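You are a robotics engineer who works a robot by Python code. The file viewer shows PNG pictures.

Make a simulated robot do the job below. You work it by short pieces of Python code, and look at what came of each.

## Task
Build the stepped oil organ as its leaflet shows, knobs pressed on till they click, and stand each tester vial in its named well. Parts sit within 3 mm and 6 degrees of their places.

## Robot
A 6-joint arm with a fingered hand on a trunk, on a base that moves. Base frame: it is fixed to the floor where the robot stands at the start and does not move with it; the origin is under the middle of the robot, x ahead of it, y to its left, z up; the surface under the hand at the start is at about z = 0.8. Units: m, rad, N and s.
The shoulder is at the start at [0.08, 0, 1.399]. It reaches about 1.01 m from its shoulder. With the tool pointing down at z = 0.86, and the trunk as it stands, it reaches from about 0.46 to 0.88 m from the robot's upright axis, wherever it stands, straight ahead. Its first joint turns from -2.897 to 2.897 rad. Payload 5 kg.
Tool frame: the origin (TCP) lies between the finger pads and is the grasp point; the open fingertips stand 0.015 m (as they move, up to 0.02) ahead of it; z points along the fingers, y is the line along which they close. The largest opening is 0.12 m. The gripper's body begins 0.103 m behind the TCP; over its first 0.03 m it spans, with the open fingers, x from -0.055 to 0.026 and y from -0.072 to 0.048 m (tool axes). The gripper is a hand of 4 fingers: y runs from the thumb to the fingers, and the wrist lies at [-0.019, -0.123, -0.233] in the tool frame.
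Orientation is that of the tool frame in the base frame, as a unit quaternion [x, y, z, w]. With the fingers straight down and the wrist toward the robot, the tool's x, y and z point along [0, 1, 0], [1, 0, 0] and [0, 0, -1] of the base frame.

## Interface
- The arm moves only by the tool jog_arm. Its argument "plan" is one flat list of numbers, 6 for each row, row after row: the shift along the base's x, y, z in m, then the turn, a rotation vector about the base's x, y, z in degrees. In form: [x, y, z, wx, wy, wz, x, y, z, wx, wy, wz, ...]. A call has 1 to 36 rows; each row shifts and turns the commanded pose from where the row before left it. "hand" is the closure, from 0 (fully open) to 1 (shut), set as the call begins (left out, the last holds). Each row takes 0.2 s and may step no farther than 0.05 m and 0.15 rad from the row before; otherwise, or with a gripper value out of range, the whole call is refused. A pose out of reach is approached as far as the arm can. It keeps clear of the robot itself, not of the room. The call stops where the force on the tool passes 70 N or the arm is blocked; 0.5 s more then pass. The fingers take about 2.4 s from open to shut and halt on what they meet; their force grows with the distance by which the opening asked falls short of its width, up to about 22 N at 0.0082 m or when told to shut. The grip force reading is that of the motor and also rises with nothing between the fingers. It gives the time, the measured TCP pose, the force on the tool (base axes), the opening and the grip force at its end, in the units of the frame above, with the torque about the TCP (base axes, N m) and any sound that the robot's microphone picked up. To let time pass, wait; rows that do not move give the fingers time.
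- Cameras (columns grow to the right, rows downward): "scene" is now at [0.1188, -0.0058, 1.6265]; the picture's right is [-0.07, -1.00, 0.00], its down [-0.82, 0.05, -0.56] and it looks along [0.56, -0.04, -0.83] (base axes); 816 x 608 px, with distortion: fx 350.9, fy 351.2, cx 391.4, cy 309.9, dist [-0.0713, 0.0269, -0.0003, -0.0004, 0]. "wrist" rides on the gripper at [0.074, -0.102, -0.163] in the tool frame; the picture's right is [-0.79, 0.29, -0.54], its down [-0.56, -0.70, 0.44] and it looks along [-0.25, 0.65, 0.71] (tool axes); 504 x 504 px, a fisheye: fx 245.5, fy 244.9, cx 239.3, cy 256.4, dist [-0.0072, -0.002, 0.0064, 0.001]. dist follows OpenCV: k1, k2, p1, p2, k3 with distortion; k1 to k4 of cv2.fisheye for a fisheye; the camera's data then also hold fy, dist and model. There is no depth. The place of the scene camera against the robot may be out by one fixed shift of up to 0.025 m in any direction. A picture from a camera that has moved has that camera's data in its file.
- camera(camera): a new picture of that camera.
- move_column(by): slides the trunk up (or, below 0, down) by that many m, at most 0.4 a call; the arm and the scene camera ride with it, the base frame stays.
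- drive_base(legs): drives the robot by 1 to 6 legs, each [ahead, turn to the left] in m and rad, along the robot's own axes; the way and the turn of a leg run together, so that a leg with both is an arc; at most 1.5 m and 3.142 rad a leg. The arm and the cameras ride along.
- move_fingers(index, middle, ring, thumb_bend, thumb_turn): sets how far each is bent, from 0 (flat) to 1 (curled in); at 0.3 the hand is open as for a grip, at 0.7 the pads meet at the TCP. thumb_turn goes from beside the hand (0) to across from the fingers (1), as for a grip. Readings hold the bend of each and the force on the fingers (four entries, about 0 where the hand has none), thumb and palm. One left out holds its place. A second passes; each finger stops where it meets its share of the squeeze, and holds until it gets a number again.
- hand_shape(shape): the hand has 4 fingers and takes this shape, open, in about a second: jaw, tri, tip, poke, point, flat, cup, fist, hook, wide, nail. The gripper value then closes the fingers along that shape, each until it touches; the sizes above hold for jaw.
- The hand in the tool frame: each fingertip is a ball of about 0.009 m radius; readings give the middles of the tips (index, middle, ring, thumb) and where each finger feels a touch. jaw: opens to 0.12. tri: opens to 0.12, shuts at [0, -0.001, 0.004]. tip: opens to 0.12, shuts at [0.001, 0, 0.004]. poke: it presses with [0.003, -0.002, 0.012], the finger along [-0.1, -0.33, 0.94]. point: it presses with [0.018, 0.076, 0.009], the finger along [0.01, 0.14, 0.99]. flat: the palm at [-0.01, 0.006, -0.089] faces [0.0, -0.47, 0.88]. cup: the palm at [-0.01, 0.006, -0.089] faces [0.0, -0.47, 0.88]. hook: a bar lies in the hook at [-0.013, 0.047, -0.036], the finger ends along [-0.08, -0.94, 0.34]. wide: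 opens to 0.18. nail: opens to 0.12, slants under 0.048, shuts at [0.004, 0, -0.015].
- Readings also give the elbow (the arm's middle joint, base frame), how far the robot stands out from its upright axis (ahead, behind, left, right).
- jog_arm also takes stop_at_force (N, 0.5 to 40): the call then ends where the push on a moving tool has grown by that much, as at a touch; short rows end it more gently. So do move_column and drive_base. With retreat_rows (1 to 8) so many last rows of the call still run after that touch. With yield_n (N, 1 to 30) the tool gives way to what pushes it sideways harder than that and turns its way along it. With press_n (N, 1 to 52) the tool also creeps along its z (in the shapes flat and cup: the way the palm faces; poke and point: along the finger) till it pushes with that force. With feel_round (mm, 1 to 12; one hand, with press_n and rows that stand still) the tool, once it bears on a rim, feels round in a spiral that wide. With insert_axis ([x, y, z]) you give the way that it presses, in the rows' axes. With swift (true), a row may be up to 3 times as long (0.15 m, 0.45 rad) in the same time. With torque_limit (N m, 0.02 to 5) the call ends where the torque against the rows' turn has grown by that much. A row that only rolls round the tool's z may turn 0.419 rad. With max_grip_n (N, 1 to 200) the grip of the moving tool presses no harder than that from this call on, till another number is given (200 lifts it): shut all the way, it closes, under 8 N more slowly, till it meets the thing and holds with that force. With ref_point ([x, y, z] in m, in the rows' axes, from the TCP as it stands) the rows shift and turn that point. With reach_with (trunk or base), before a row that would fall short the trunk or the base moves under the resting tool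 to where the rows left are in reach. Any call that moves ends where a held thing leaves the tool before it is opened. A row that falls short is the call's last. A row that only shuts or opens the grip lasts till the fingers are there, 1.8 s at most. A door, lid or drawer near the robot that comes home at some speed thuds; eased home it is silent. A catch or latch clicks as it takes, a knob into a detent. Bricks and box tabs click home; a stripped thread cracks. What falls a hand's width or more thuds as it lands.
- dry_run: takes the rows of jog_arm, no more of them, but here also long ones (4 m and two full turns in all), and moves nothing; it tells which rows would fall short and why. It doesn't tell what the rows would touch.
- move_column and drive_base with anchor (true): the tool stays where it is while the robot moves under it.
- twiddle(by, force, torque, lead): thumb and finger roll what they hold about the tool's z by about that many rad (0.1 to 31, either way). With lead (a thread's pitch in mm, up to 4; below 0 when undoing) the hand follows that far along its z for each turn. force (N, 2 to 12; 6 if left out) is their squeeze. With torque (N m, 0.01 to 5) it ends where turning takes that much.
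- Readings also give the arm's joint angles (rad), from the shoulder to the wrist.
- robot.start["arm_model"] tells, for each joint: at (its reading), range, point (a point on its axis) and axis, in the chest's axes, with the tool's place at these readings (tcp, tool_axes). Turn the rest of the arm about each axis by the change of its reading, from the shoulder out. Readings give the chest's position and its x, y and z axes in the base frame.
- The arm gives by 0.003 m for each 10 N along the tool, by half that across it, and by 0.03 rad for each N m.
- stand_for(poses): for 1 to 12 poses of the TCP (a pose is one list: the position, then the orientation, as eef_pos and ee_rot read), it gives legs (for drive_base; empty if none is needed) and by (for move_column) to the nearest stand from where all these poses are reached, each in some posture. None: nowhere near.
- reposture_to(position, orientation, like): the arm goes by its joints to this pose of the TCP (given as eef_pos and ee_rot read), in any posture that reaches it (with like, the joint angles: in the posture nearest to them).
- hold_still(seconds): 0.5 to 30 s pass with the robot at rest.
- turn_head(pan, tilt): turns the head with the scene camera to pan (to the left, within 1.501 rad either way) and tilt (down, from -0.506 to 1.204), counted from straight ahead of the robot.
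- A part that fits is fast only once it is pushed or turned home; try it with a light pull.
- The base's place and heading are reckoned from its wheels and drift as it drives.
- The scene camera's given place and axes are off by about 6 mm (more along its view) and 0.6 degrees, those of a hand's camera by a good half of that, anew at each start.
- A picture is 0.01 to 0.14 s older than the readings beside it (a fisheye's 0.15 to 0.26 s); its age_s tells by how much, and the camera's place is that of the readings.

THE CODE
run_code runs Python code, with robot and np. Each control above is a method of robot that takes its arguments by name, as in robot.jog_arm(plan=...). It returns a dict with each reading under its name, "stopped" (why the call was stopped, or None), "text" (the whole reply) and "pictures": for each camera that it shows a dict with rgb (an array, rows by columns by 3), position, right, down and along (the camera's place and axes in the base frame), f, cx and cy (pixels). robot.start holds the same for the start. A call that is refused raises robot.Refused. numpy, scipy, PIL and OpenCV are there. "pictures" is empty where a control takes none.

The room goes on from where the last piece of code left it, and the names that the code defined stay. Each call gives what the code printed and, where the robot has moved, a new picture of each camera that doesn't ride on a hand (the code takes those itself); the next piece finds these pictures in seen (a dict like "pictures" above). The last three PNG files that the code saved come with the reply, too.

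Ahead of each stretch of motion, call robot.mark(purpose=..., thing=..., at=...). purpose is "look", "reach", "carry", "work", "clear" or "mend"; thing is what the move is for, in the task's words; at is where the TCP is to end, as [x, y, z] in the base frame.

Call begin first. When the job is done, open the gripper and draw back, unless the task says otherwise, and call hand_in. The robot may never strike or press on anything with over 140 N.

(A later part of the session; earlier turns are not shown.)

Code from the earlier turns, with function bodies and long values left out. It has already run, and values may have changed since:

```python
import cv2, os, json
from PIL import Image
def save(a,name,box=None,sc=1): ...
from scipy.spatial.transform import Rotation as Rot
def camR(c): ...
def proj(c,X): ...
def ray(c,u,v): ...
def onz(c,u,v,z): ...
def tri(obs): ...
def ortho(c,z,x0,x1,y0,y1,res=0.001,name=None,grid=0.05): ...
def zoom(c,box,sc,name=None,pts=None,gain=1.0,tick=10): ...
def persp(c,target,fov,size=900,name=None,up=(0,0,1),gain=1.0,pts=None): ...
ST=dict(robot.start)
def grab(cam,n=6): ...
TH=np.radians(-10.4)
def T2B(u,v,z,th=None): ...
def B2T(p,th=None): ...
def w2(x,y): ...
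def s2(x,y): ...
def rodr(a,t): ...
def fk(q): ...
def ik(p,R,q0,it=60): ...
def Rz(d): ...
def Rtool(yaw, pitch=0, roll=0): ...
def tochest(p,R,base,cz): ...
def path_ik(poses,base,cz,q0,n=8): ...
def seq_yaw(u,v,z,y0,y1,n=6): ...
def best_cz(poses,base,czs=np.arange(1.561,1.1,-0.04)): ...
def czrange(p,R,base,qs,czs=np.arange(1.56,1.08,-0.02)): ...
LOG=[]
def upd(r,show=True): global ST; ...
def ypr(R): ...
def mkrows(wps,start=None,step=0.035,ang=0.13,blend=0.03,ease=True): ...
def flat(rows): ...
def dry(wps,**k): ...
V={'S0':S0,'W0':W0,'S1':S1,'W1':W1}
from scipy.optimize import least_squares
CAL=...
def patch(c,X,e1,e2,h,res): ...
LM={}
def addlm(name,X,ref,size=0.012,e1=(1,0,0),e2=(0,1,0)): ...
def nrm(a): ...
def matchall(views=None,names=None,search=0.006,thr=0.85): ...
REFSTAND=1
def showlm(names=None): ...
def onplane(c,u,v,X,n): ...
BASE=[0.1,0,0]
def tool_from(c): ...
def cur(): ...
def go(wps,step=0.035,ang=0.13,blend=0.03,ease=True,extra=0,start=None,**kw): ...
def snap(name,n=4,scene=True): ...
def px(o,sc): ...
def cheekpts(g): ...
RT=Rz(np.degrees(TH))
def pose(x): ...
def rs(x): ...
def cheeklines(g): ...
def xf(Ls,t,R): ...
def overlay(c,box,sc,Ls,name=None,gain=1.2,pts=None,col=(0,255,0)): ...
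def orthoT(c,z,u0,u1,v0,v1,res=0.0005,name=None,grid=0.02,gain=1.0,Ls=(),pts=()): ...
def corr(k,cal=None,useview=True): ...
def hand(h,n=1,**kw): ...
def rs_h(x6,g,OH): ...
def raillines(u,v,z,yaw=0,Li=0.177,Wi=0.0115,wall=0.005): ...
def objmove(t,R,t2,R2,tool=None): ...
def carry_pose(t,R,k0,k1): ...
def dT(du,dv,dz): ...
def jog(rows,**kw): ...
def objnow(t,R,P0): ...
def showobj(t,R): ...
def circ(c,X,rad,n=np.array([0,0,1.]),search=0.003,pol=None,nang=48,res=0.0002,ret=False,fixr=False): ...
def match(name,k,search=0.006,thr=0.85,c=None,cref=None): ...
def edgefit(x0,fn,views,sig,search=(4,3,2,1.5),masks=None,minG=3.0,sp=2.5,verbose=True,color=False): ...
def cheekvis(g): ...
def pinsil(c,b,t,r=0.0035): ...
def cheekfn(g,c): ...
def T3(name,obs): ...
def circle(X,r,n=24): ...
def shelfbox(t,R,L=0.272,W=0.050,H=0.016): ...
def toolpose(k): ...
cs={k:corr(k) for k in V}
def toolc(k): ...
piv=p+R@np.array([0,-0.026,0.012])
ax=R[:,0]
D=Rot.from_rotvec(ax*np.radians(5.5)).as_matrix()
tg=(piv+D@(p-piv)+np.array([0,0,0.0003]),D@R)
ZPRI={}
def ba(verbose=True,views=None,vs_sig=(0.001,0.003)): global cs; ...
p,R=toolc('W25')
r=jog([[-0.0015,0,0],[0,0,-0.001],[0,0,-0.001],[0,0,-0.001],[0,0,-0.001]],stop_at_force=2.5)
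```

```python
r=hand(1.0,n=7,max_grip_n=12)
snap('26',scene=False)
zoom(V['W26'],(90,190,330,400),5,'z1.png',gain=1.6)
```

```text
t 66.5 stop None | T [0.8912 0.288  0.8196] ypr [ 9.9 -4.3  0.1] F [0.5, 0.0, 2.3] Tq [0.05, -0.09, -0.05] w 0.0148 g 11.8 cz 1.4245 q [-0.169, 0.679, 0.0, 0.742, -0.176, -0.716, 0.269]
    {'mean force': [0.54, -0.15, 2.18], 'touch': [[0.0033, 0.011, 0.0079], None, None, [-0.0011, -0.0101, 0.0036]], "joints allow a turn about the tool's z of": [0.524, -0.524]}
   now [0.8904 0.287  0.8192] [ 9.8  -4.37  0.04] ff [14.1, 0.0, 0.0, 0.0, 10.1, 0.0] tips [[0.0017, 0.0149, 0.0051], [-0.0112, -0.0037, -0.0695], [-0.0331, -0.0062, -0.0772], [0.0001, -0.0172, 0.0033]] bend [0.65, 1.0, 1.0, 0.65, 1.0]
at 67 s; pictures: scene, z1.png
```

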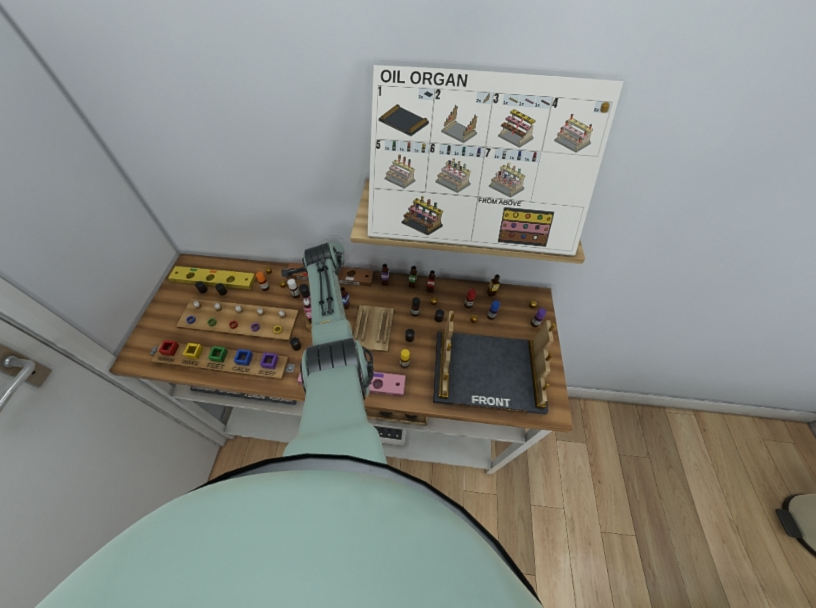

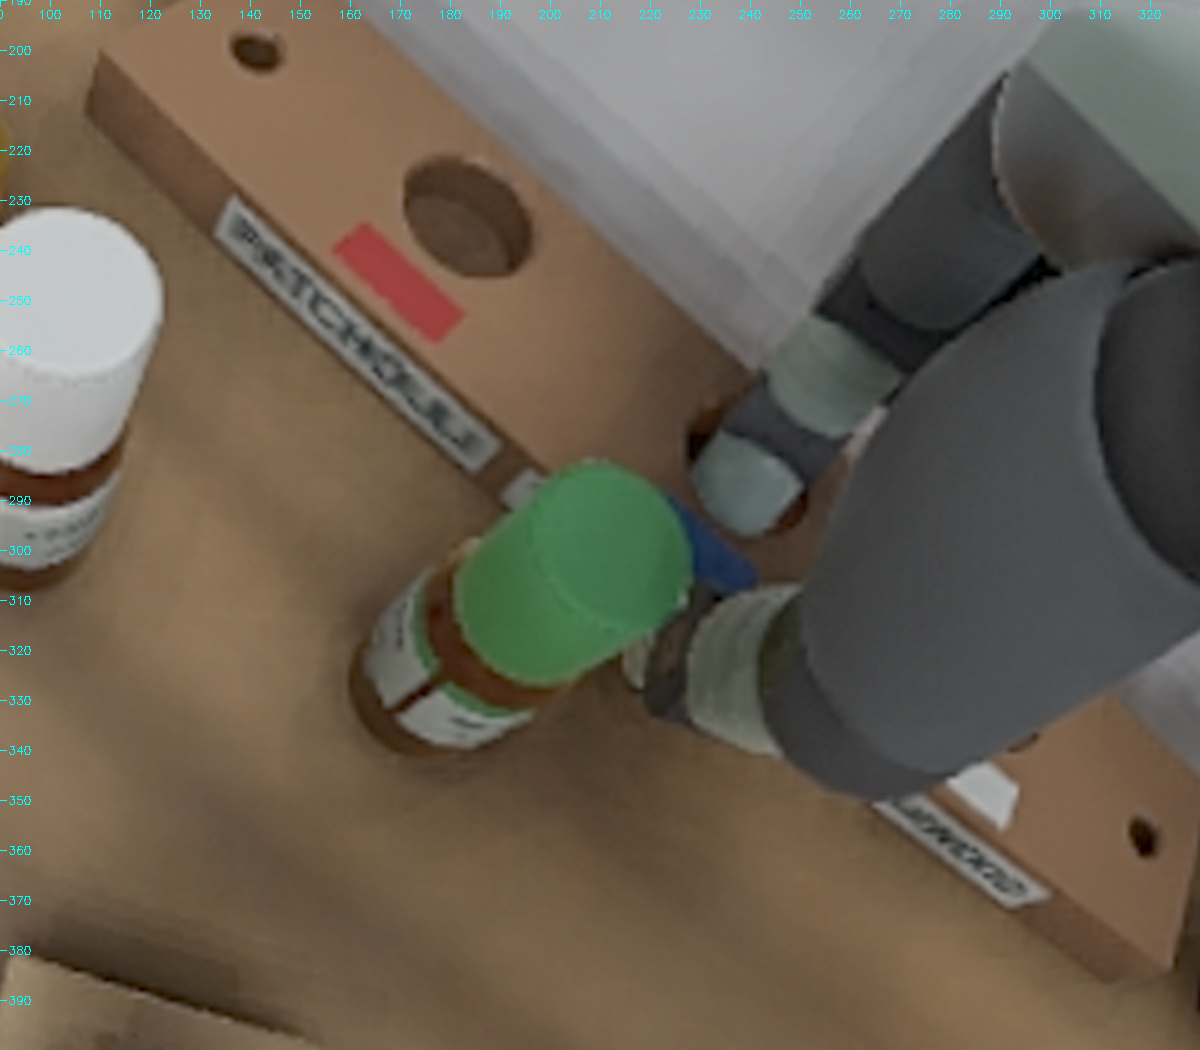

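```python
robot.mark(purpose='carry',thing='brown shelf to the lowest step',at=list(T2B(0.56,-0.196,0.858)))
r=jog([[0,0,0.002],[0,0,0.003],[0,0,0.003],[0,0,0.002],[0,0,0],[0,0,0],[0,0,0]])
print(r['fingertips'],r.get('touch'))
snap('27',scene=False)
zoom(V['W27'],(90,170,340,400),5,'z1.png',gain=1.6)
```

```text
t 68.0 stop None | T [0.8898 0.2881 0.8282] ypr [ 9.8 -4.1  0.1] F [0.3, 0.0, -0.6] Tq [-0.03, 0.04, -0.02] w 0.0147 g 12.2 cz 1.4245 q [-0.168, 0.672, 0.0, 0.784, -0.168, -0.752, 0.257]
    {'mean force': [0.03, -0.3, -1.41], 'touch': [[0.0021, 0.0089, 0.0035], None, None, [-0.0013, -0.0106, 0.0047]], "joints allow a turn about the tool's z of": [0.698, -0.698]}
   now [0.8908 0.2873 0.8275] [ 9.98 -4.01  0.03] moved [0.4 0.3 8.3] F_T [ 0.1 -0.3 -1.4] ff [10.2, 0.0, 0.0, 0.0, 10.1, 0.0]
[[0.0017, 0.0149, 0.0051], [-0.012, -0.0016, -0.0695], [-0.033, -0.0052, -0.0778], [0.0001, -0.0172, 0.0033]] [[0.0021, 0.0089, 0.0035], None, None, [-0.0013, -0.0106, 0.0047]]
at 68 s; pictures: scene, z1.png
```

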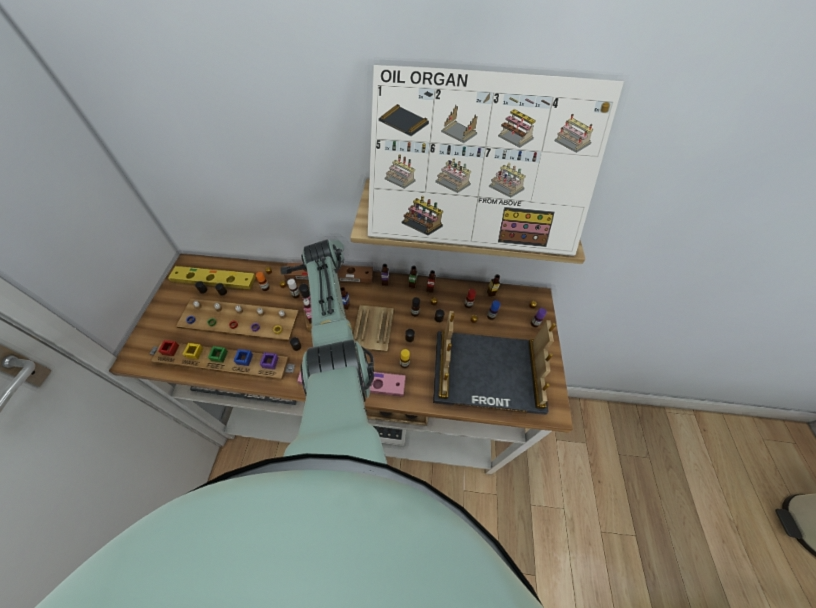

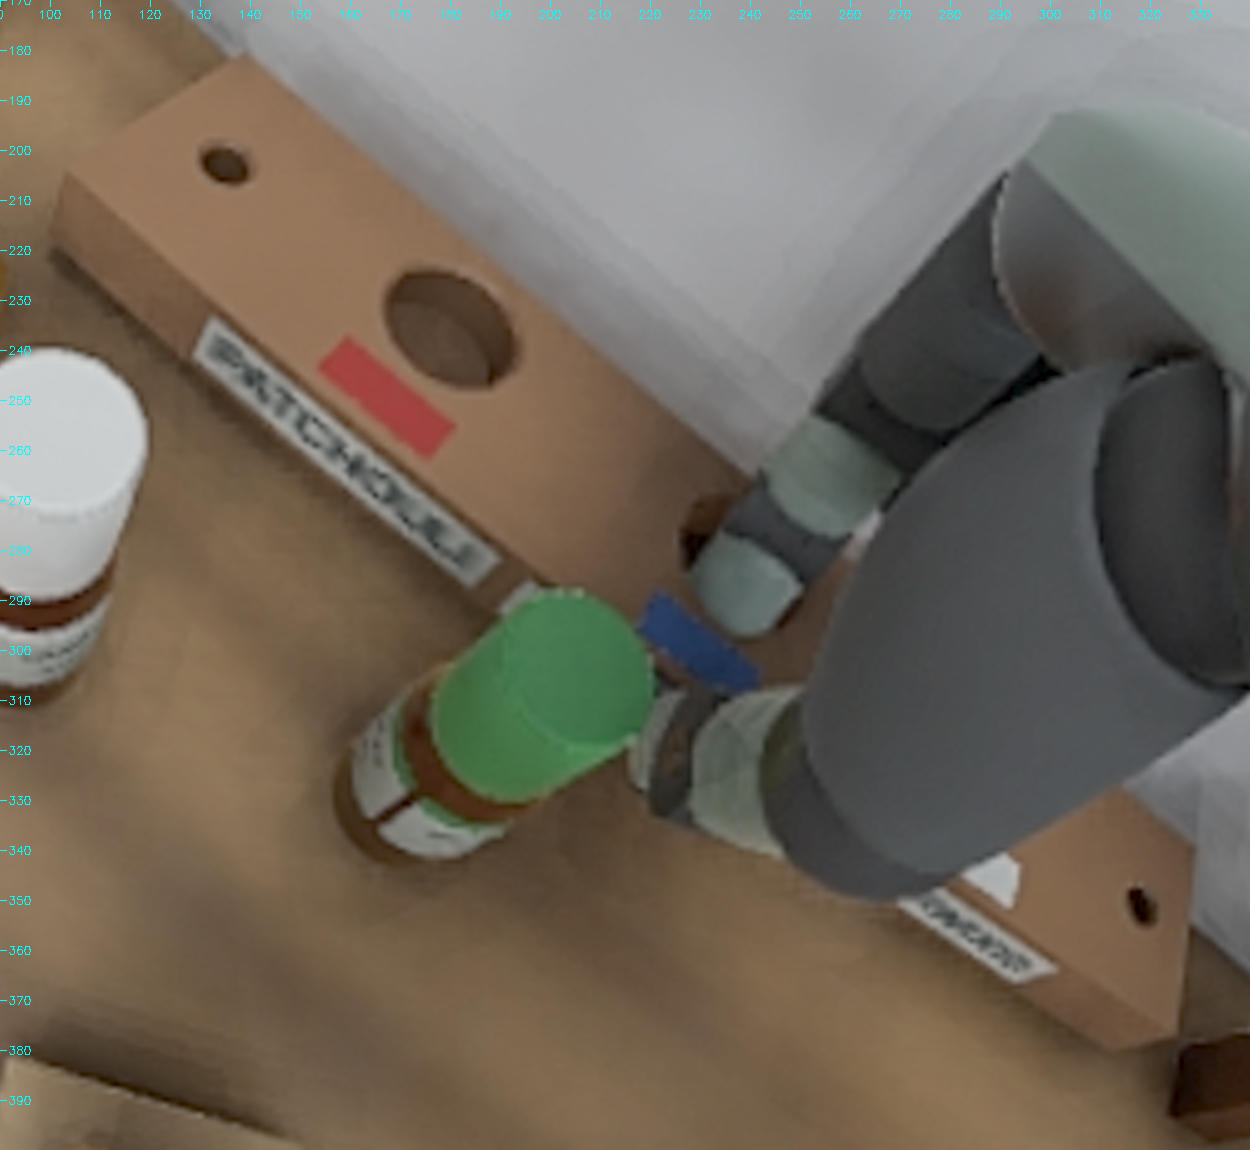

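```python
SL,SW,SH,HS,WS,WO=0.272,0.050,0.016,0.118,0.068,0.0058
def shelfmodel(front=True,left=True,right=False,wells=(1,0,-1),holes=True,labels=True):
    c=lambda a,b,z=0:np.array([a*SW/2,b*SL/2,z])
    Ls=[(c(-1,1),c(-1,-1)),(c(1,1),c(1,-1)),(c(1,1),c(-1,1)),(c(1,-1),c(-1,-1))]
    s=-1 if front else 1
    Ls+=[(c(s,1,-SH),c(s,-1,-SH)),(c(s,1),c(s,1,-SH)),(c(s,-1),c(s,-1,-SH))]
    for w in wells: Ls+=circle(np.array([WO,w*WS,0]),0.0132,12)
    if holes:
        for h in(1,-1): Ls+=circle(np.array([0,h*HS,0]),0.005,6)
    return Ls
def cirpts(X,r,n): 
    k=1/np.cos(np.pi/n)**0.6;return circle(X,r*k,n)
def shelfmodel(front=True,wells=(1,0,-1)):
    c=lambda a,b,z=0:np.array([a*SW/2,b*SL/2,z])
    Ls=[(c(-1,1),c(-1,-1)),(c(1,1),c(1,-1)),(c(1,1),c(-1,1)),(c(1,-1),c(-1,-1))]
    s=-1 if front else 1
    Ls+=[(c(s,1,-SH),c(s,-1,-SH)),(c(s,1),c(s,1,-SH)),(c(s,-1),c(s,-1,-SH))]
    for w in wells: Ls+=cirpts(np.array([WO,w*WS,0]),0.0132,12)
    for h in(1,-1): Ls+=cirpts(np.array([0,h*HS,0]),0.005,6)
    return Ls
def shelffit(k,x0,mask,front=True,search=(6,4,3,2,1.5),sig=None,wells=(1,-1),R0_=np.eye(3)):
    M=shelfmodel(front,wells);A=np.array(M)@R0_.T
    def fn(x,kk):
        t,R=pose(x);return A@R.T+t
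    x=edgefit(x0,fn,{k:cs[k]},sig or [0.004]*3+[0.05]*3,masks={k:mask},search=search,sp=2.0)
    print(k,'shelf',x[:3],np.degrees(x[3:]).round(2));return x
TIPMASK=np.zeros((504,504),np.uint8)
cv2.fillPoly(TIPMASK,[np.array([(212,312),(222,303),(246,305),(250,298),(236,300),(226,290),(228,276),(250,250),(286,200),(300,186),(330,186),(504,235),(504,445),(440,440),(400,400),(372,370),(338,313),(275,353),(252,350),(238,342),(214,332)])],1)
cs['W27']=corr('W27');cs['W26']=corr('W26')
x26=shelffit('W26',[0.907,0.2915,0.8165,0,0,0],TIPMASK)
a=px((90,170),5)
def shelfpick(k,pk,x0):
    Pm=dict(hl=[0,HS,0],hr=[0,-HS,0],wl=[WO,WS,0],wr=[WO,-WS,0],wm=[WO,0,0],tfl=[-SW/2,SL/2,0],tbl=[SW/2,SL/2,0],tfr=[-SW/2,-SL/2,0],tbr=[SW/2,-SL/2,0],bfl=[-SW/2,SL/2,-SH],bfr=[-SW/2,-SL/2,-SH],bbl=[SW/2,SL/2,-SH],bbr=[SW/2,-SL/2,-SH])
    def rr(x):
        t,R=pose(x);return np.concatenate([proj(cs[k],t+R@np.array(Pm[n]))-uv for n,uv in pk.items()])
    f=least_squares(rr,x0);print('pick',f.x[:3],np.degrees(f.x[3:]).round(2),np.abs(f.fun).max().round(1));return f.x
x=shelfpick('W27',dict(hl=a(225,163),hr=a(1143,905),wl=a(452,328),tfl=a(62,178),tbl=a(245,52),tfr=a(1178,1035),tbr=a(1196,848),bfl=a(48,245),bfr=a(1115,1050)),x26)
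x27=shelffit('W27',x,TIPMASK,search=(2,1.5))
r=upd(robot.hold_still(seconds=1.5));print(r['finger forces'],r['fingertips'])
snap('28',scene=False);cs['W28']=corr('W28')
x28=shelffit('W28',x27,TIPMASK,search=(4,3,2,1.5))
overlay(cs['W28'],(90,170,340,400),5,xf(shelfmodel(),*pose(x28)),'z1.png',gain=1.6)
```

```text
edgefit n 362 med 0.13 inl 0.81
W26 shelf [0.9081 0.2924 0.8166] [-0.39 -0.84 -0.78]
pick [0.9075 0.2924 0.8247] [0.72 0.3  4.14] 1.9
edgefit n 344 med 0.27 inl 0.7
W27 shelf [0.9073 0.2932 0.8243] [ 0.57 -1.87  3.62]
t 69.5 stop None | T [0.8899 0.2881 0.8282] ypr [ 9.8 -4.1  0.1] F [0.4, -0.5, -1.7] Tq [-0.02, 0.01, -0.04] w 0.0147 g 11.7 cz 1.4245 q [-0.168, 0.672, 0.0, 0.784, -0.168, -0.752, 0.257]
    {'mean force': [-0.36, 0.13, -1.56], 'touch': [[0.002, 0.009, 0.0039], None, None, [-0.0008, -0.0101, 0.0042]]}
[10.2, 0.0, 0.1, 0.1, 10.2, 0.1] [[0.0017, 0.0149, 0.0051], [-0.012, -0.0016, -0.0695], [-0.033, -0.0052, -0.0778], [0.0001, -0.0172, 0.0033]]
edgefit n 344 med 0.29 inl 0.68
W28 shelf [0.9074 0.2933 0.8242] [ 0.56 -1.93  3.48]
at 70 s; pictures: scene, z1.png
```

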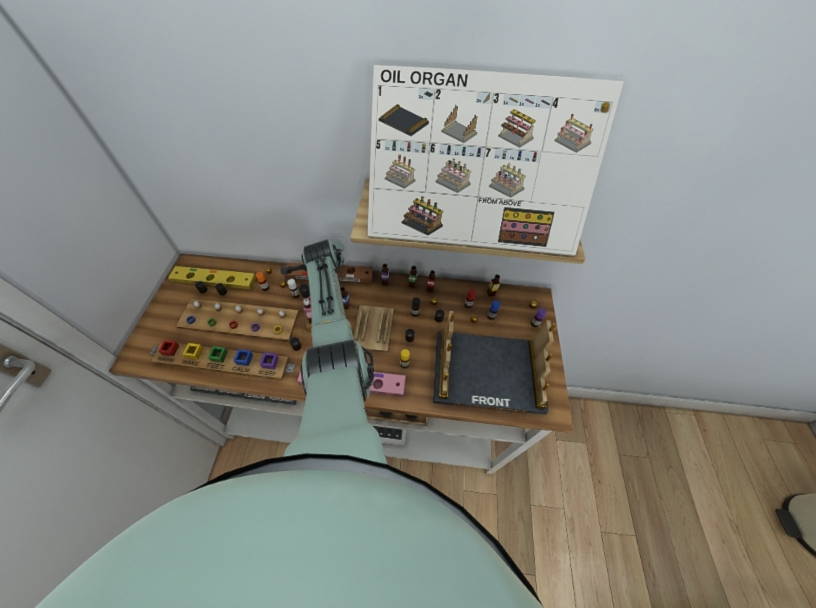

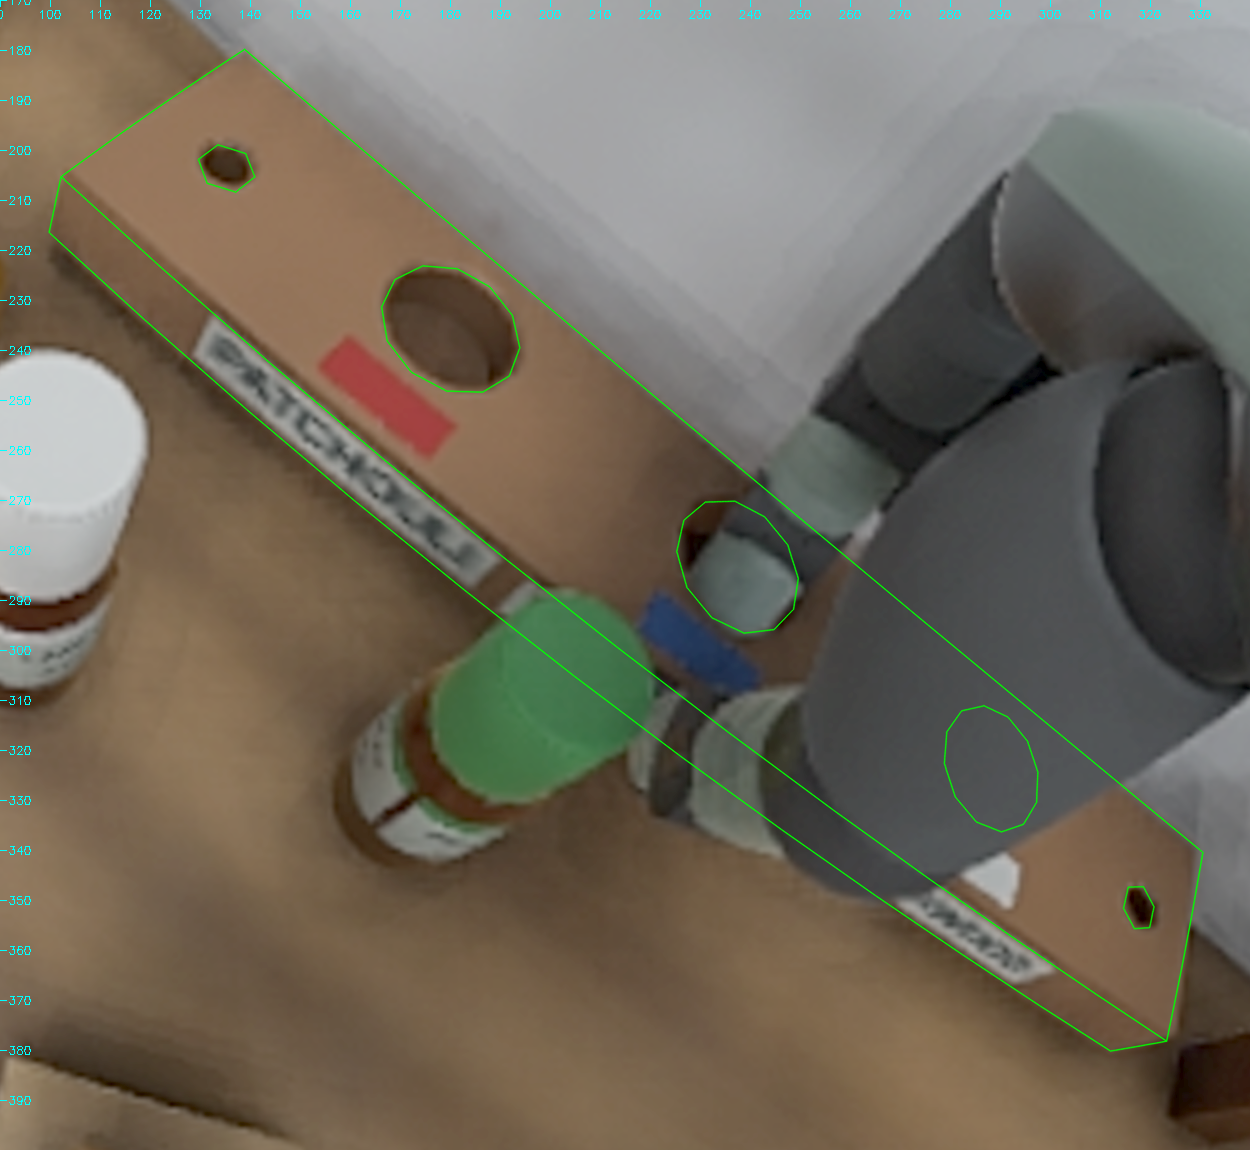

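```python
t,R=pose(x28);P8=cur();t8,R8=t,R
tg=objmove(t,R,T2B(0.573,-0.192,0.922),RT);print(B2T(tg[0]),ypr(tg[1]))
Rh=P8[1]
wp=[(T2B(0.887,0.288,0.86),Rh),(T2B(0.88,0.292,0.905),tg[1]),(T2B(0.83,0.295,0.965),tg[1]),(T2B(0.70,0.27,0.968),tg[1]),(T2B(0.575,0.14,0.955),tg[1]),(tg[0]+dT(0,0.09,0.012),tg[1]),tg]
rows=mkrows(wp,step=0.026,blend=0.03);rows=np.vstack([rows[:1]*0.35,rows[:1]*0.65,rows[1:]]);print(len(rows))
print(robot.dry_run(plan=flat(rows))['text'])
r=upd(robot.jog_arm(plan=flat(rows)));print(r['finger forces'],r.get('touch'))
c=snap('29');save(c['rgb'],'w.png',None,2)
```

```text
[ 0.5562 -0.197   0.9259] [ 6.4988 -2.034  -0.2463]
34
every row is in reach
fingertips at the last pose, as now bent (base frame): [[0.526, -0.292, 0.922], [0.506, -0.304, 0.996], [0.501, -0.326, 1.004], [0.494, -0.292, 0.923]]
t 75.8 stop stopped in row 30: the held thing left the tool; the commanded pose is now the measured one | T [ 0.5601 -0.0554  0.9406] ypr [ 6.8 -2.4 -0. ] F [-0.7, -0.1, -1.2] Tq [0.0, 0.04, 0.0] w 0.0038 g 0.0 cz 1.4238 q [0.635, -0.157, 0.0, 2.306, 0.351, -1.545, -0.469]
    {"joints allow a turn about the tool's z of": [1.571, -0.873], 'heard': 'thud', 'stopped in row 30': 'the held thing left the tool; the commanded pose is now the measured one'}
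[0.0, 0.0, 0.0, 0.0, 0.0, 0.0] None
at 77 s; pictures: scene, w.png
```

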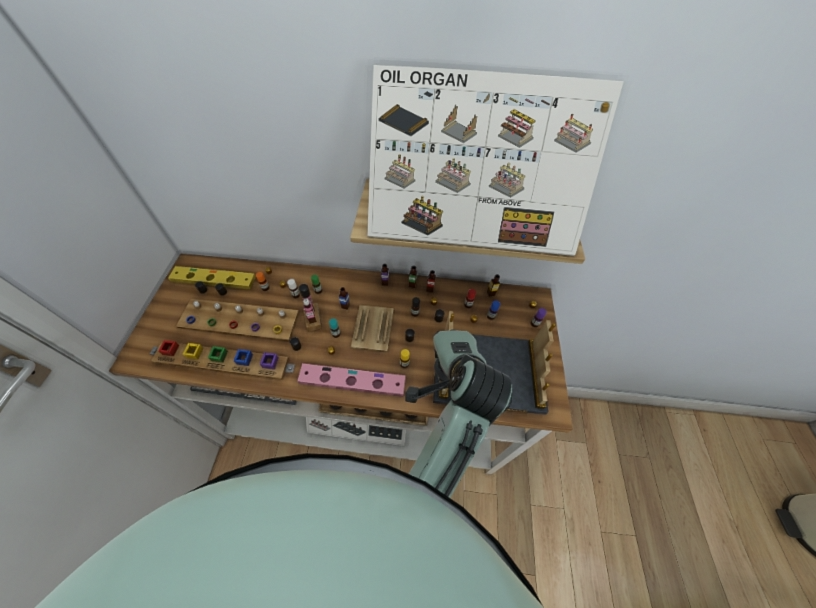

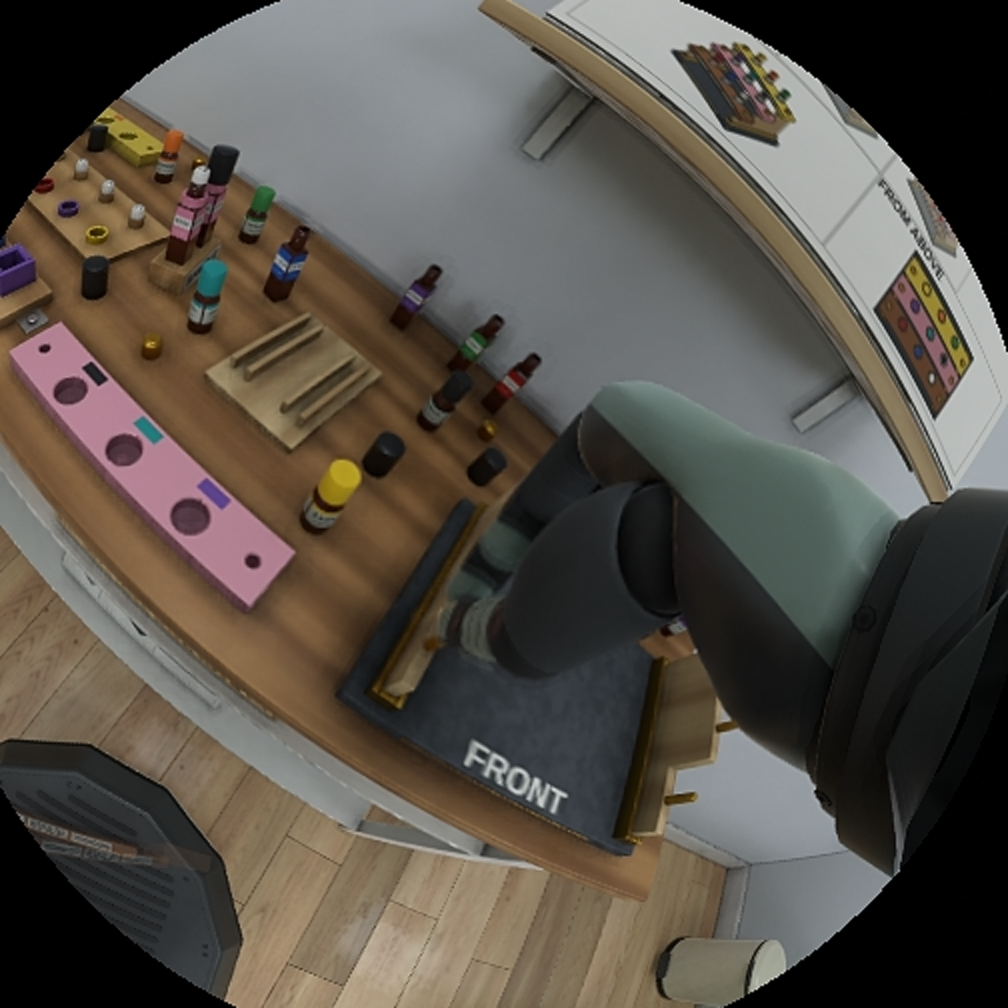

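```python
c=snap('29');c2=grab('wrist',2)
print(np.abs(c2['rgb'].astype(int)-c['rgb']).mean())
save(c2['rgb'],'w.png',None,2)
zoom(c2,(0,330,190,504),6,'z1.png',gain=1.6)
v=persp(corr('W29'),[0.3,0.0,0.25],70,1100,'z2.png',up=(1,0,0),gain=1.5)
```

```text
4.633773725539599
at 77 s; pictures: w.png, z1.png, z2.png
```

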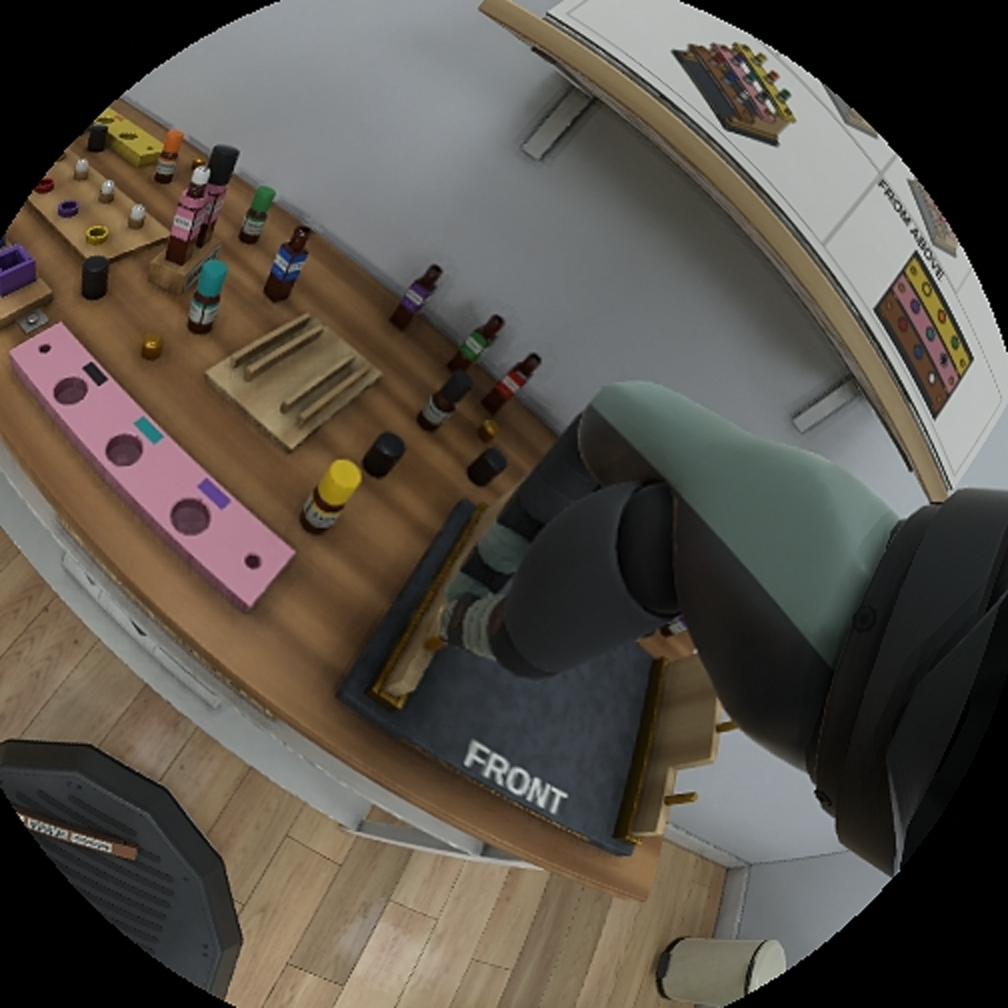

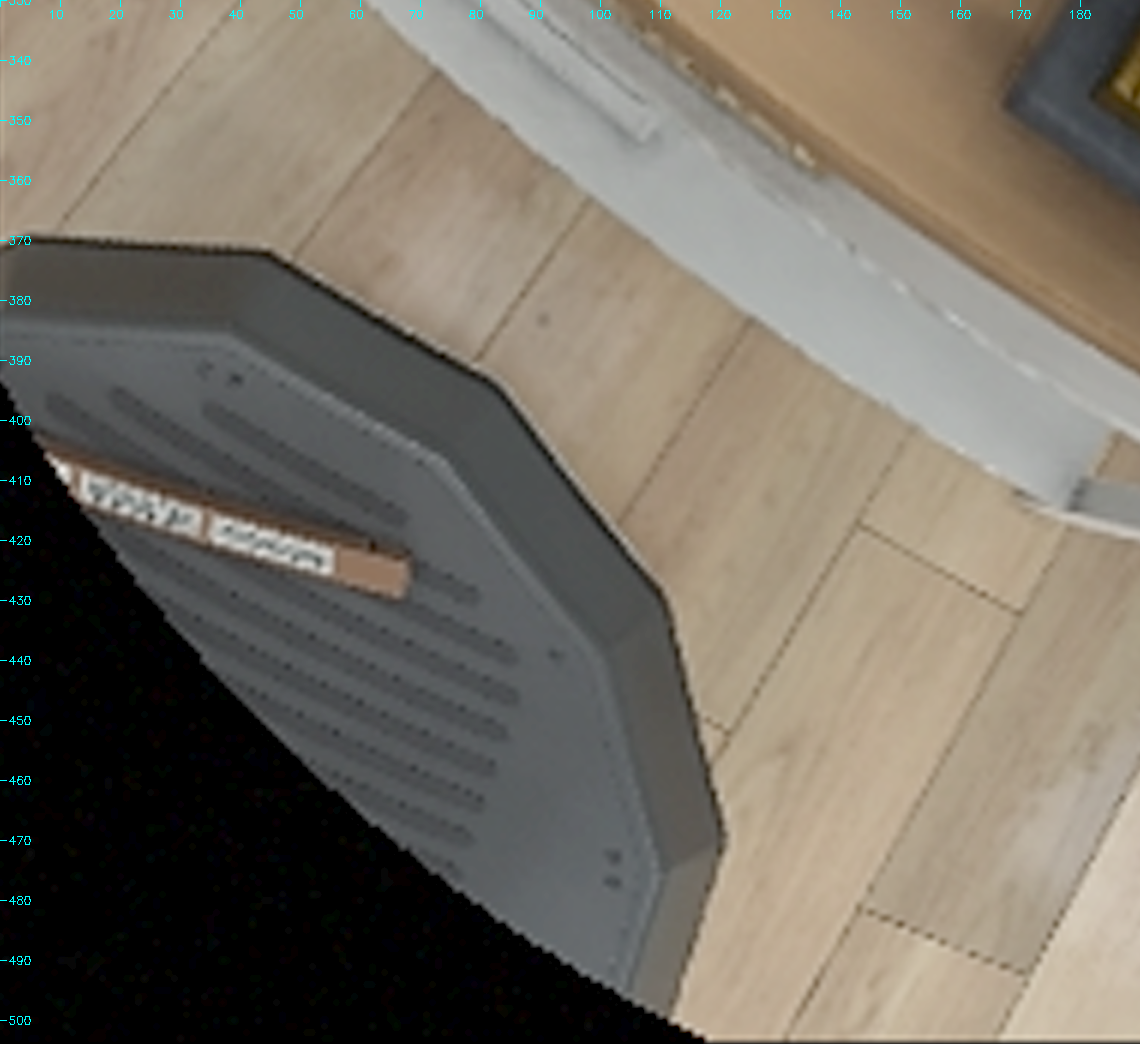

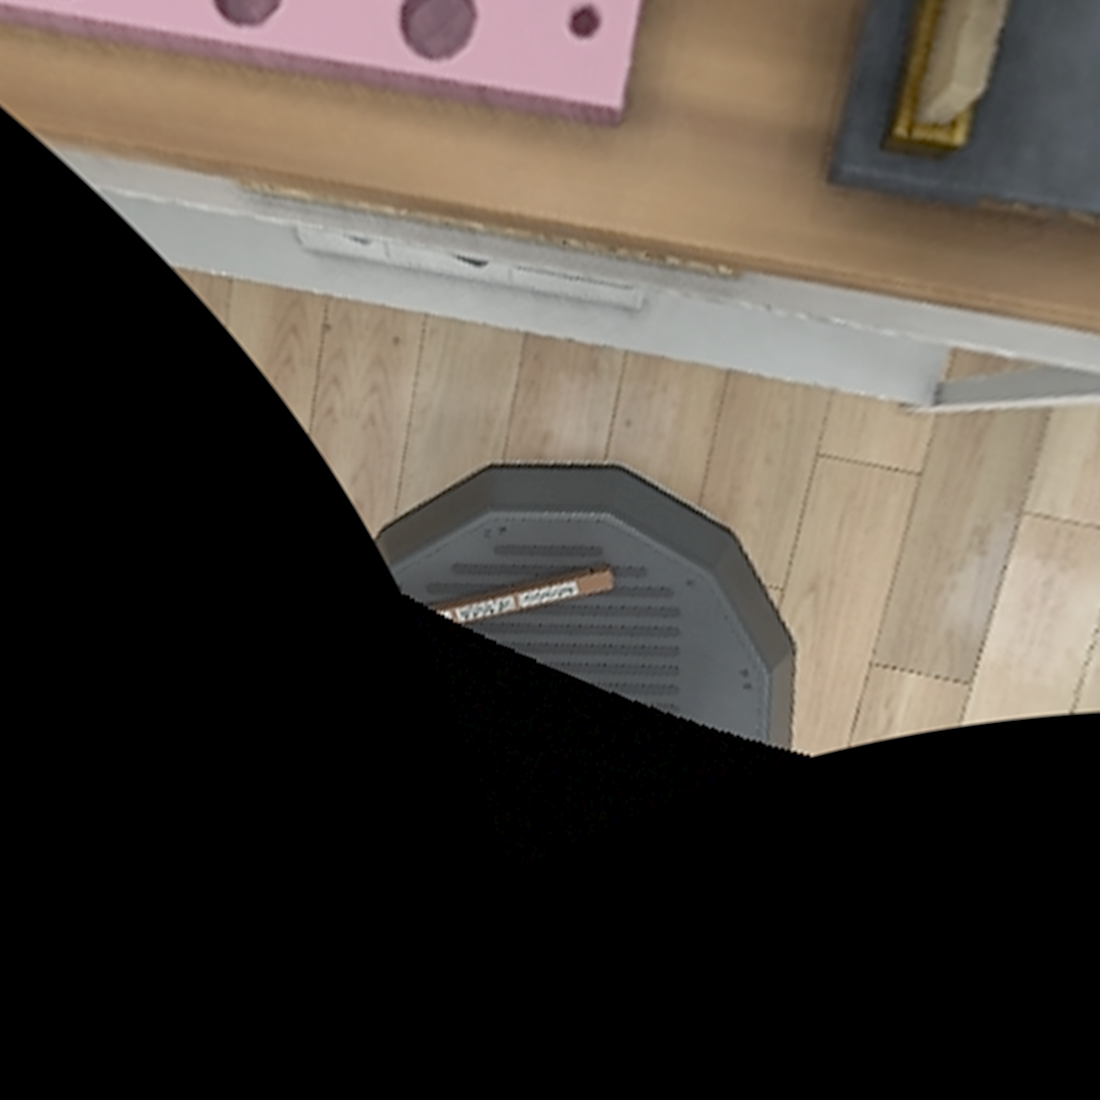

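```python
V['W29']=c2;V['W29'].update(st=LOG[-1],stand=1)
matchall(['W29','S29'],search=0.005,thr=0.8)
for n in LM:
    if n.startswith('br_'):
        LM[n]['auto']=False
        for k in ('W26','W27','W28','W29','S29'): LM[n]['obs'].pop(k,None)
ba();showlm(['pk_h1','pk_h2','fr_O','railL_f','railR_f'])
ims=[ortho(cs[k],0.3,0.0,0.5,-0.35,0.35,0.001) for k in('W29','W2','W12','W1')]
Image.fromarray(np.vstack([np.hstack([i[:499,:699] for i in ims[:2]]),np.hstack([i[:499,:699] for i in ims[2:]])])).save('o1.png')
```

```text
W [ 3.2  0.7 -5.9 -7.1 -1.8 -2.4 -1.8  1.2 -1.9 -0.2 -0.1] sd [0.5 0.5 0.6 1.6 1.7 1.4 1.3 0.4 1.2 1.  0.7]
S [22.2 -5.1  5.  -4.7 -4.  -0.9  2.1 -0.3  0.3  2.  -0.7]
{0: array([-1.9, -0.1, -1.6]), 1: array([0., 0., 0.])}
{'S21': (33, 0.05), 'W22': (22, 0.11), 'W23': (6, 0.11), 'S23': (35, 0.08), 'W24': (4, 0.12), 'W25': (5, 0.14), 'W29': (14, 0.08), 'S29': (35, 0.06)}
pk_h1 [0.5684 0.2773 0.8168] [0.5 0.5 0.4] 15 max 0.28 S23
pk_h2 [0.5666 0.0413 0.8162] [0.4 0.4 0.4] 21 max 0.32 W12
fr_O [ 0.5496 -0.188   0.819 ] [0.6 0.6 0.7] 18 max 0.15 W2
railL_f [ 0.5423 -0.0734  0.8341] [0.6 0.5 1. ] 9 max 0.15 S1
railR_f [ 0.5431 -0.3092  0.8336] [1.6 2.  4.2] 5 max 0.07 S1
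at 77 s; pictures: o1.png
```

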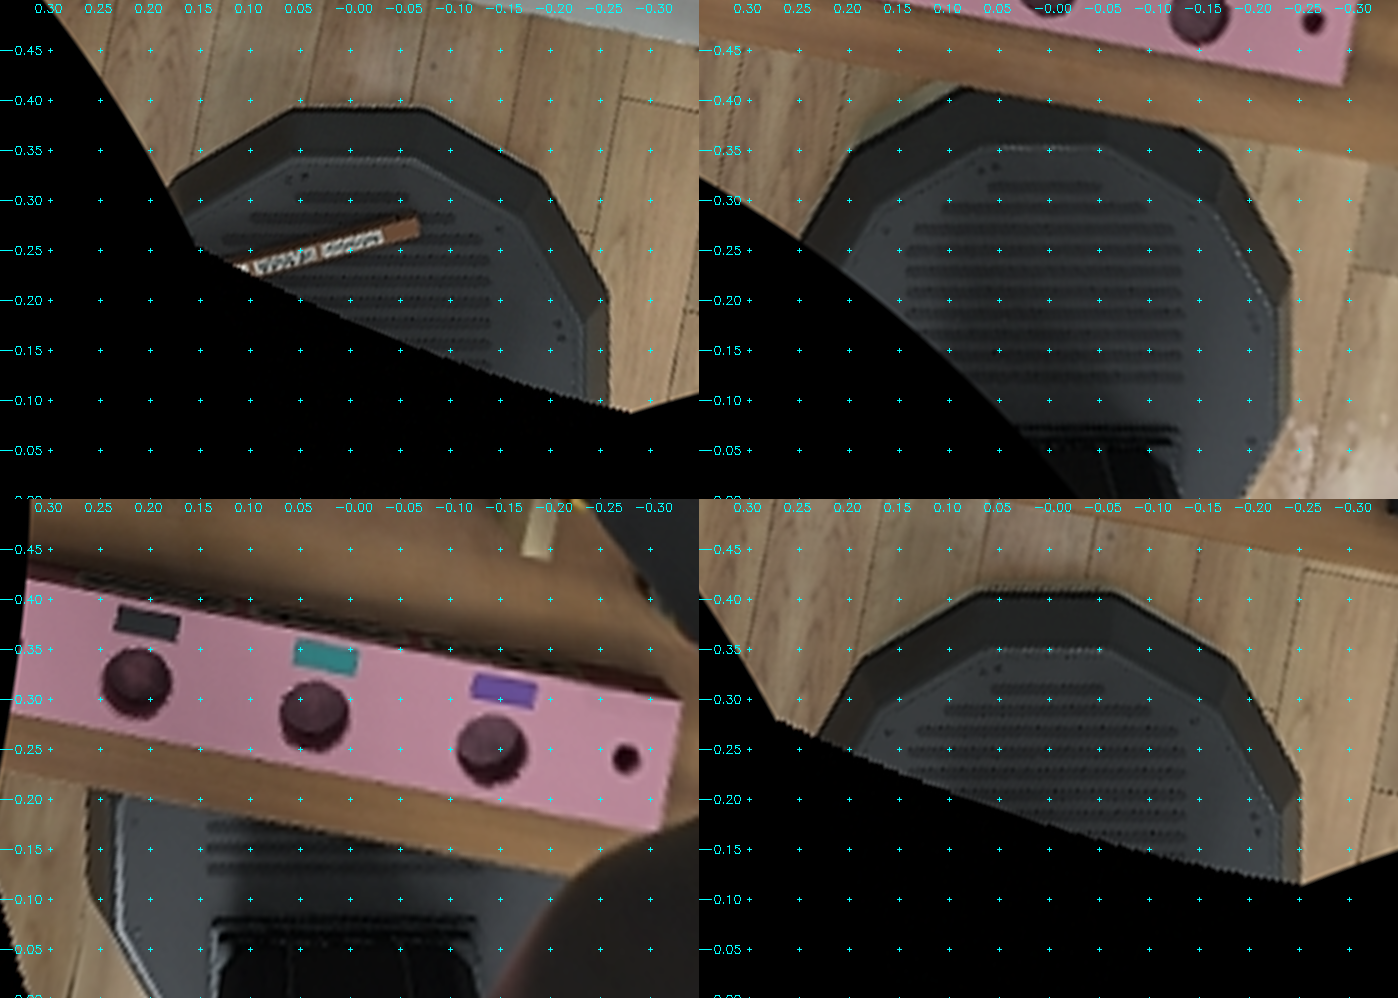

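```python
THd=np.degrees(TH)
def Rbase(yaw,pitch=0,roll=0): return Rtool(yaw-THd,pitch,roll)
sc_=np.array([0.238,0.064,0.275]);ax_=Rz(14.3)@np.array([0,1,0])
for roll in (0,-10,-20):
    Rg=Rbase(194.3,0,roll);pg=sc_-0.034*ax_+np.array([0,0,0.006])
    print('roll',roll,'wrist',pg+Rg@np.array([-0.019,-0.123,-0.233]))
    for qs in ([0,0.0,0,0.8,-0.1,-1.3,2.8],[0,0.0,0,0.8,0.1,-1.3,-2.8]):
        print('  ',czrange(pg,Rg,BASE,qs,np.arange(1.3,0.8,-0.02)))
    print(robot.stand_for(poses=[list(pg)+list(Rot.from_matrix(Rg).as_quat())])['text'])
    # horizontal placing
    Rp=Rot.from_rotvec(T2B(0,-1,0)*np.pi/2).as_matrix()@Rtool(180,0,roll)
    print('  place axes',B2T(Rp[:,2]),B2T(Rp[:,1]))
    for z in(0.93,0.88):
        pp=T2B(0.570,-0.192-0.034,z);pc,Rc_=tochest(pp,Rp,BASE,1.4)
        print('  place',z,B2T(pp+Rp@np.array([-0.019,-0.123,-0.233])),czrange(pp,Rp,BASE,[0,0.0,0,1.8,-0.8,-1.0,2.1]))
```

```text
roll 0 wrist [0.3609 0.0798 0.514 ]
   None
   ('1.02..1.14', array([ 1.51,  0.1 , -1.8 , -2.98]))
legs: []
by: -0.4
  place axes [1. 0. 0.] [ 0. -0. -1.]
  place 0.93 [ 0.337 -0.207  1.053] ('1.14..1.56', array([ 2.22,  0.73, -1.45,  2.3 ]))
  place 0.88 [ 0.337 -0.207  1.003] ('1.10..1.56', array([ 2.15,  0.74, -1.38,  2.24]))
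roll -10 wrist [0.371  0.0404 0.5138]
   ('1.16..1.24', array([ 0.85,  0.12, -1.4 ,  2.98]))
   None
legs: [[0.075, 0.0]]
by: -0.4
  place axes [0.9848 0.1736 0.    ] [ 0. -0. -1.]
  place 0.93 [ 0.3372 -0.2477  1.053 ] ('1.16..1.56', array([ 2.09,  0.85, -1.57,  2.1 ]))
  place 0.88 [ 0.3372 -0.2477  1.003 ] ('1.10..1.56', array([ 2.07,  0.85, -1.55,  2.08]))
roll -20 wrist [0.3809 0.0015 0.5064]
   ('1.04..1.22', array([ 1.29,  0.12, -1.73,  2.76]))
   None
legs: [[0.0, -1.571], [0.075, 0.0], [0.0, 1.571]]
by: -0.4
  place axes [0.9397 0.342  0.    ] [ 0. -0. -1.]
  place 0.93 [ 0.3446 -0.2878  1.053 ] ('1.20..1.56', array([ 1.95,  0.92, -1.68,  1.93]))
  place 0.88 [ 0.3446 -0.2878  1.003 ] ('1.14..1.56', array([ 1.92,  0.92, -1.66,  1.91]))
at 77 s; pictures: scene
```

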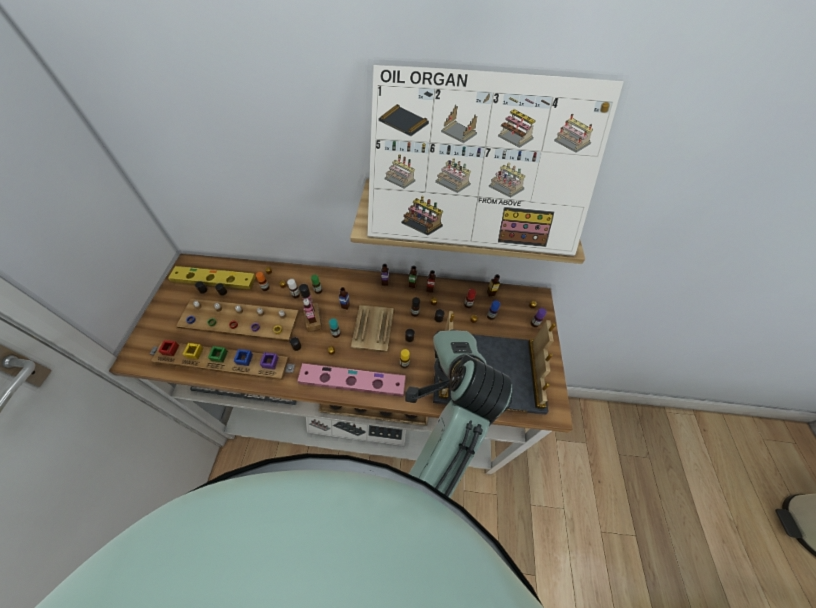

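```python
WR=np.array([-0.019,-0.123,-0.233])
def bywrist(w,R): return (np.array(w)-R@WR,R)
Rg=Rbase(191,0,-12);pg=sc_-0.028*ax_+np.array([0,0,-0.001]);wg=pg+Rg@WR;print(pg,wg)
print(czrange(pg,Rg,BASE,[0,0.0,0,0.8,-0.1,-1.3,2.8],np.arange(1.3,0.8,-0.02)))
wpA=[(T2B(0.52,-0.06,0.955),Rbase(-20)),bywrist([0.385,-0.04,1.17],Rbase(-70))]
wpB=[bywrist([0.385,-0.02,1.02],Rbase(-100,0,-4)),bywrist([0.38,0.01,0.90],Rbase(-140,0,-8)),bywrist([wg[0],wg[1],0.80],Rg)]
for w in wpA+wpB: print(w[0])
o=path_ik(wpA+wpB,BASE,1.4245,ST['joint angles'])
for q,e in o: print(q.round(2),round(e,4),'elbow',fk(q)[2][3]+[0.1,0,1.4245])
d=dry(wpA+wpB)
```

```text
[0.2449 0.0369 0.274 ] [0.3714 0.031  0.5059]
('1.14..1.22', array([ 0.94,  0.15, -1.46,  2.97]))
[ 0.5006 -0.1529  0.955 ]
[ 0.4449 -0.1491  0.937 ]
[ 0.3663 -0.1416  0.7862]
[ 0.277  -0.0586  0.6666]
[0.2449 0.0369 0.5681]
[ 0.58 -0.25  0.    2.44  0.14 -1.56 -0.18] 0.0 elbow [0.1286 0.0335 1.0202]
[ 0.19 -0.35  0.    2.46 -0.55 -1.71  0.84] 0.0 elbow [0.0789 0.0198 1.0288]
[ 0.1  -0.43  0.    2.06 -0.65 -1.72  1.56] 0.0 elbow [0.0446 0.0132 1.0389]
[-0.05 -0.38  0.    1.67 -0.29 -1.88  2.44] 0.0 elbow [ 0.0646 -0.006   1.0322]
[-0.16 -0.26  0.    1.24  0.15 -1.64  3.  ] 0.0 elbow [ 0.1137 -0.0109  1.0211]
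25 would fall short: row 5, 6, 7, 8, 9, 10, 11, 12, 13, 14, 15, 16, 17, 18, 19, 20, 21, 22, 23, 24, 25 (row 5: the arm would meet the robot's body; short by 0.008 m and 0.122 rad; another posture of the arm reaches the last pose; with reach_with the robot looks for a place from which the rows are in reach)
fingertips at the last pose, as now bent (base frame): [[0.24, 0.033, 0.562], [0.249, 0.036, 0.63], [0.249, 0.056, 0.644], [0.252, 0.039, 0.565]]
at 77 s; pictures: scene
```

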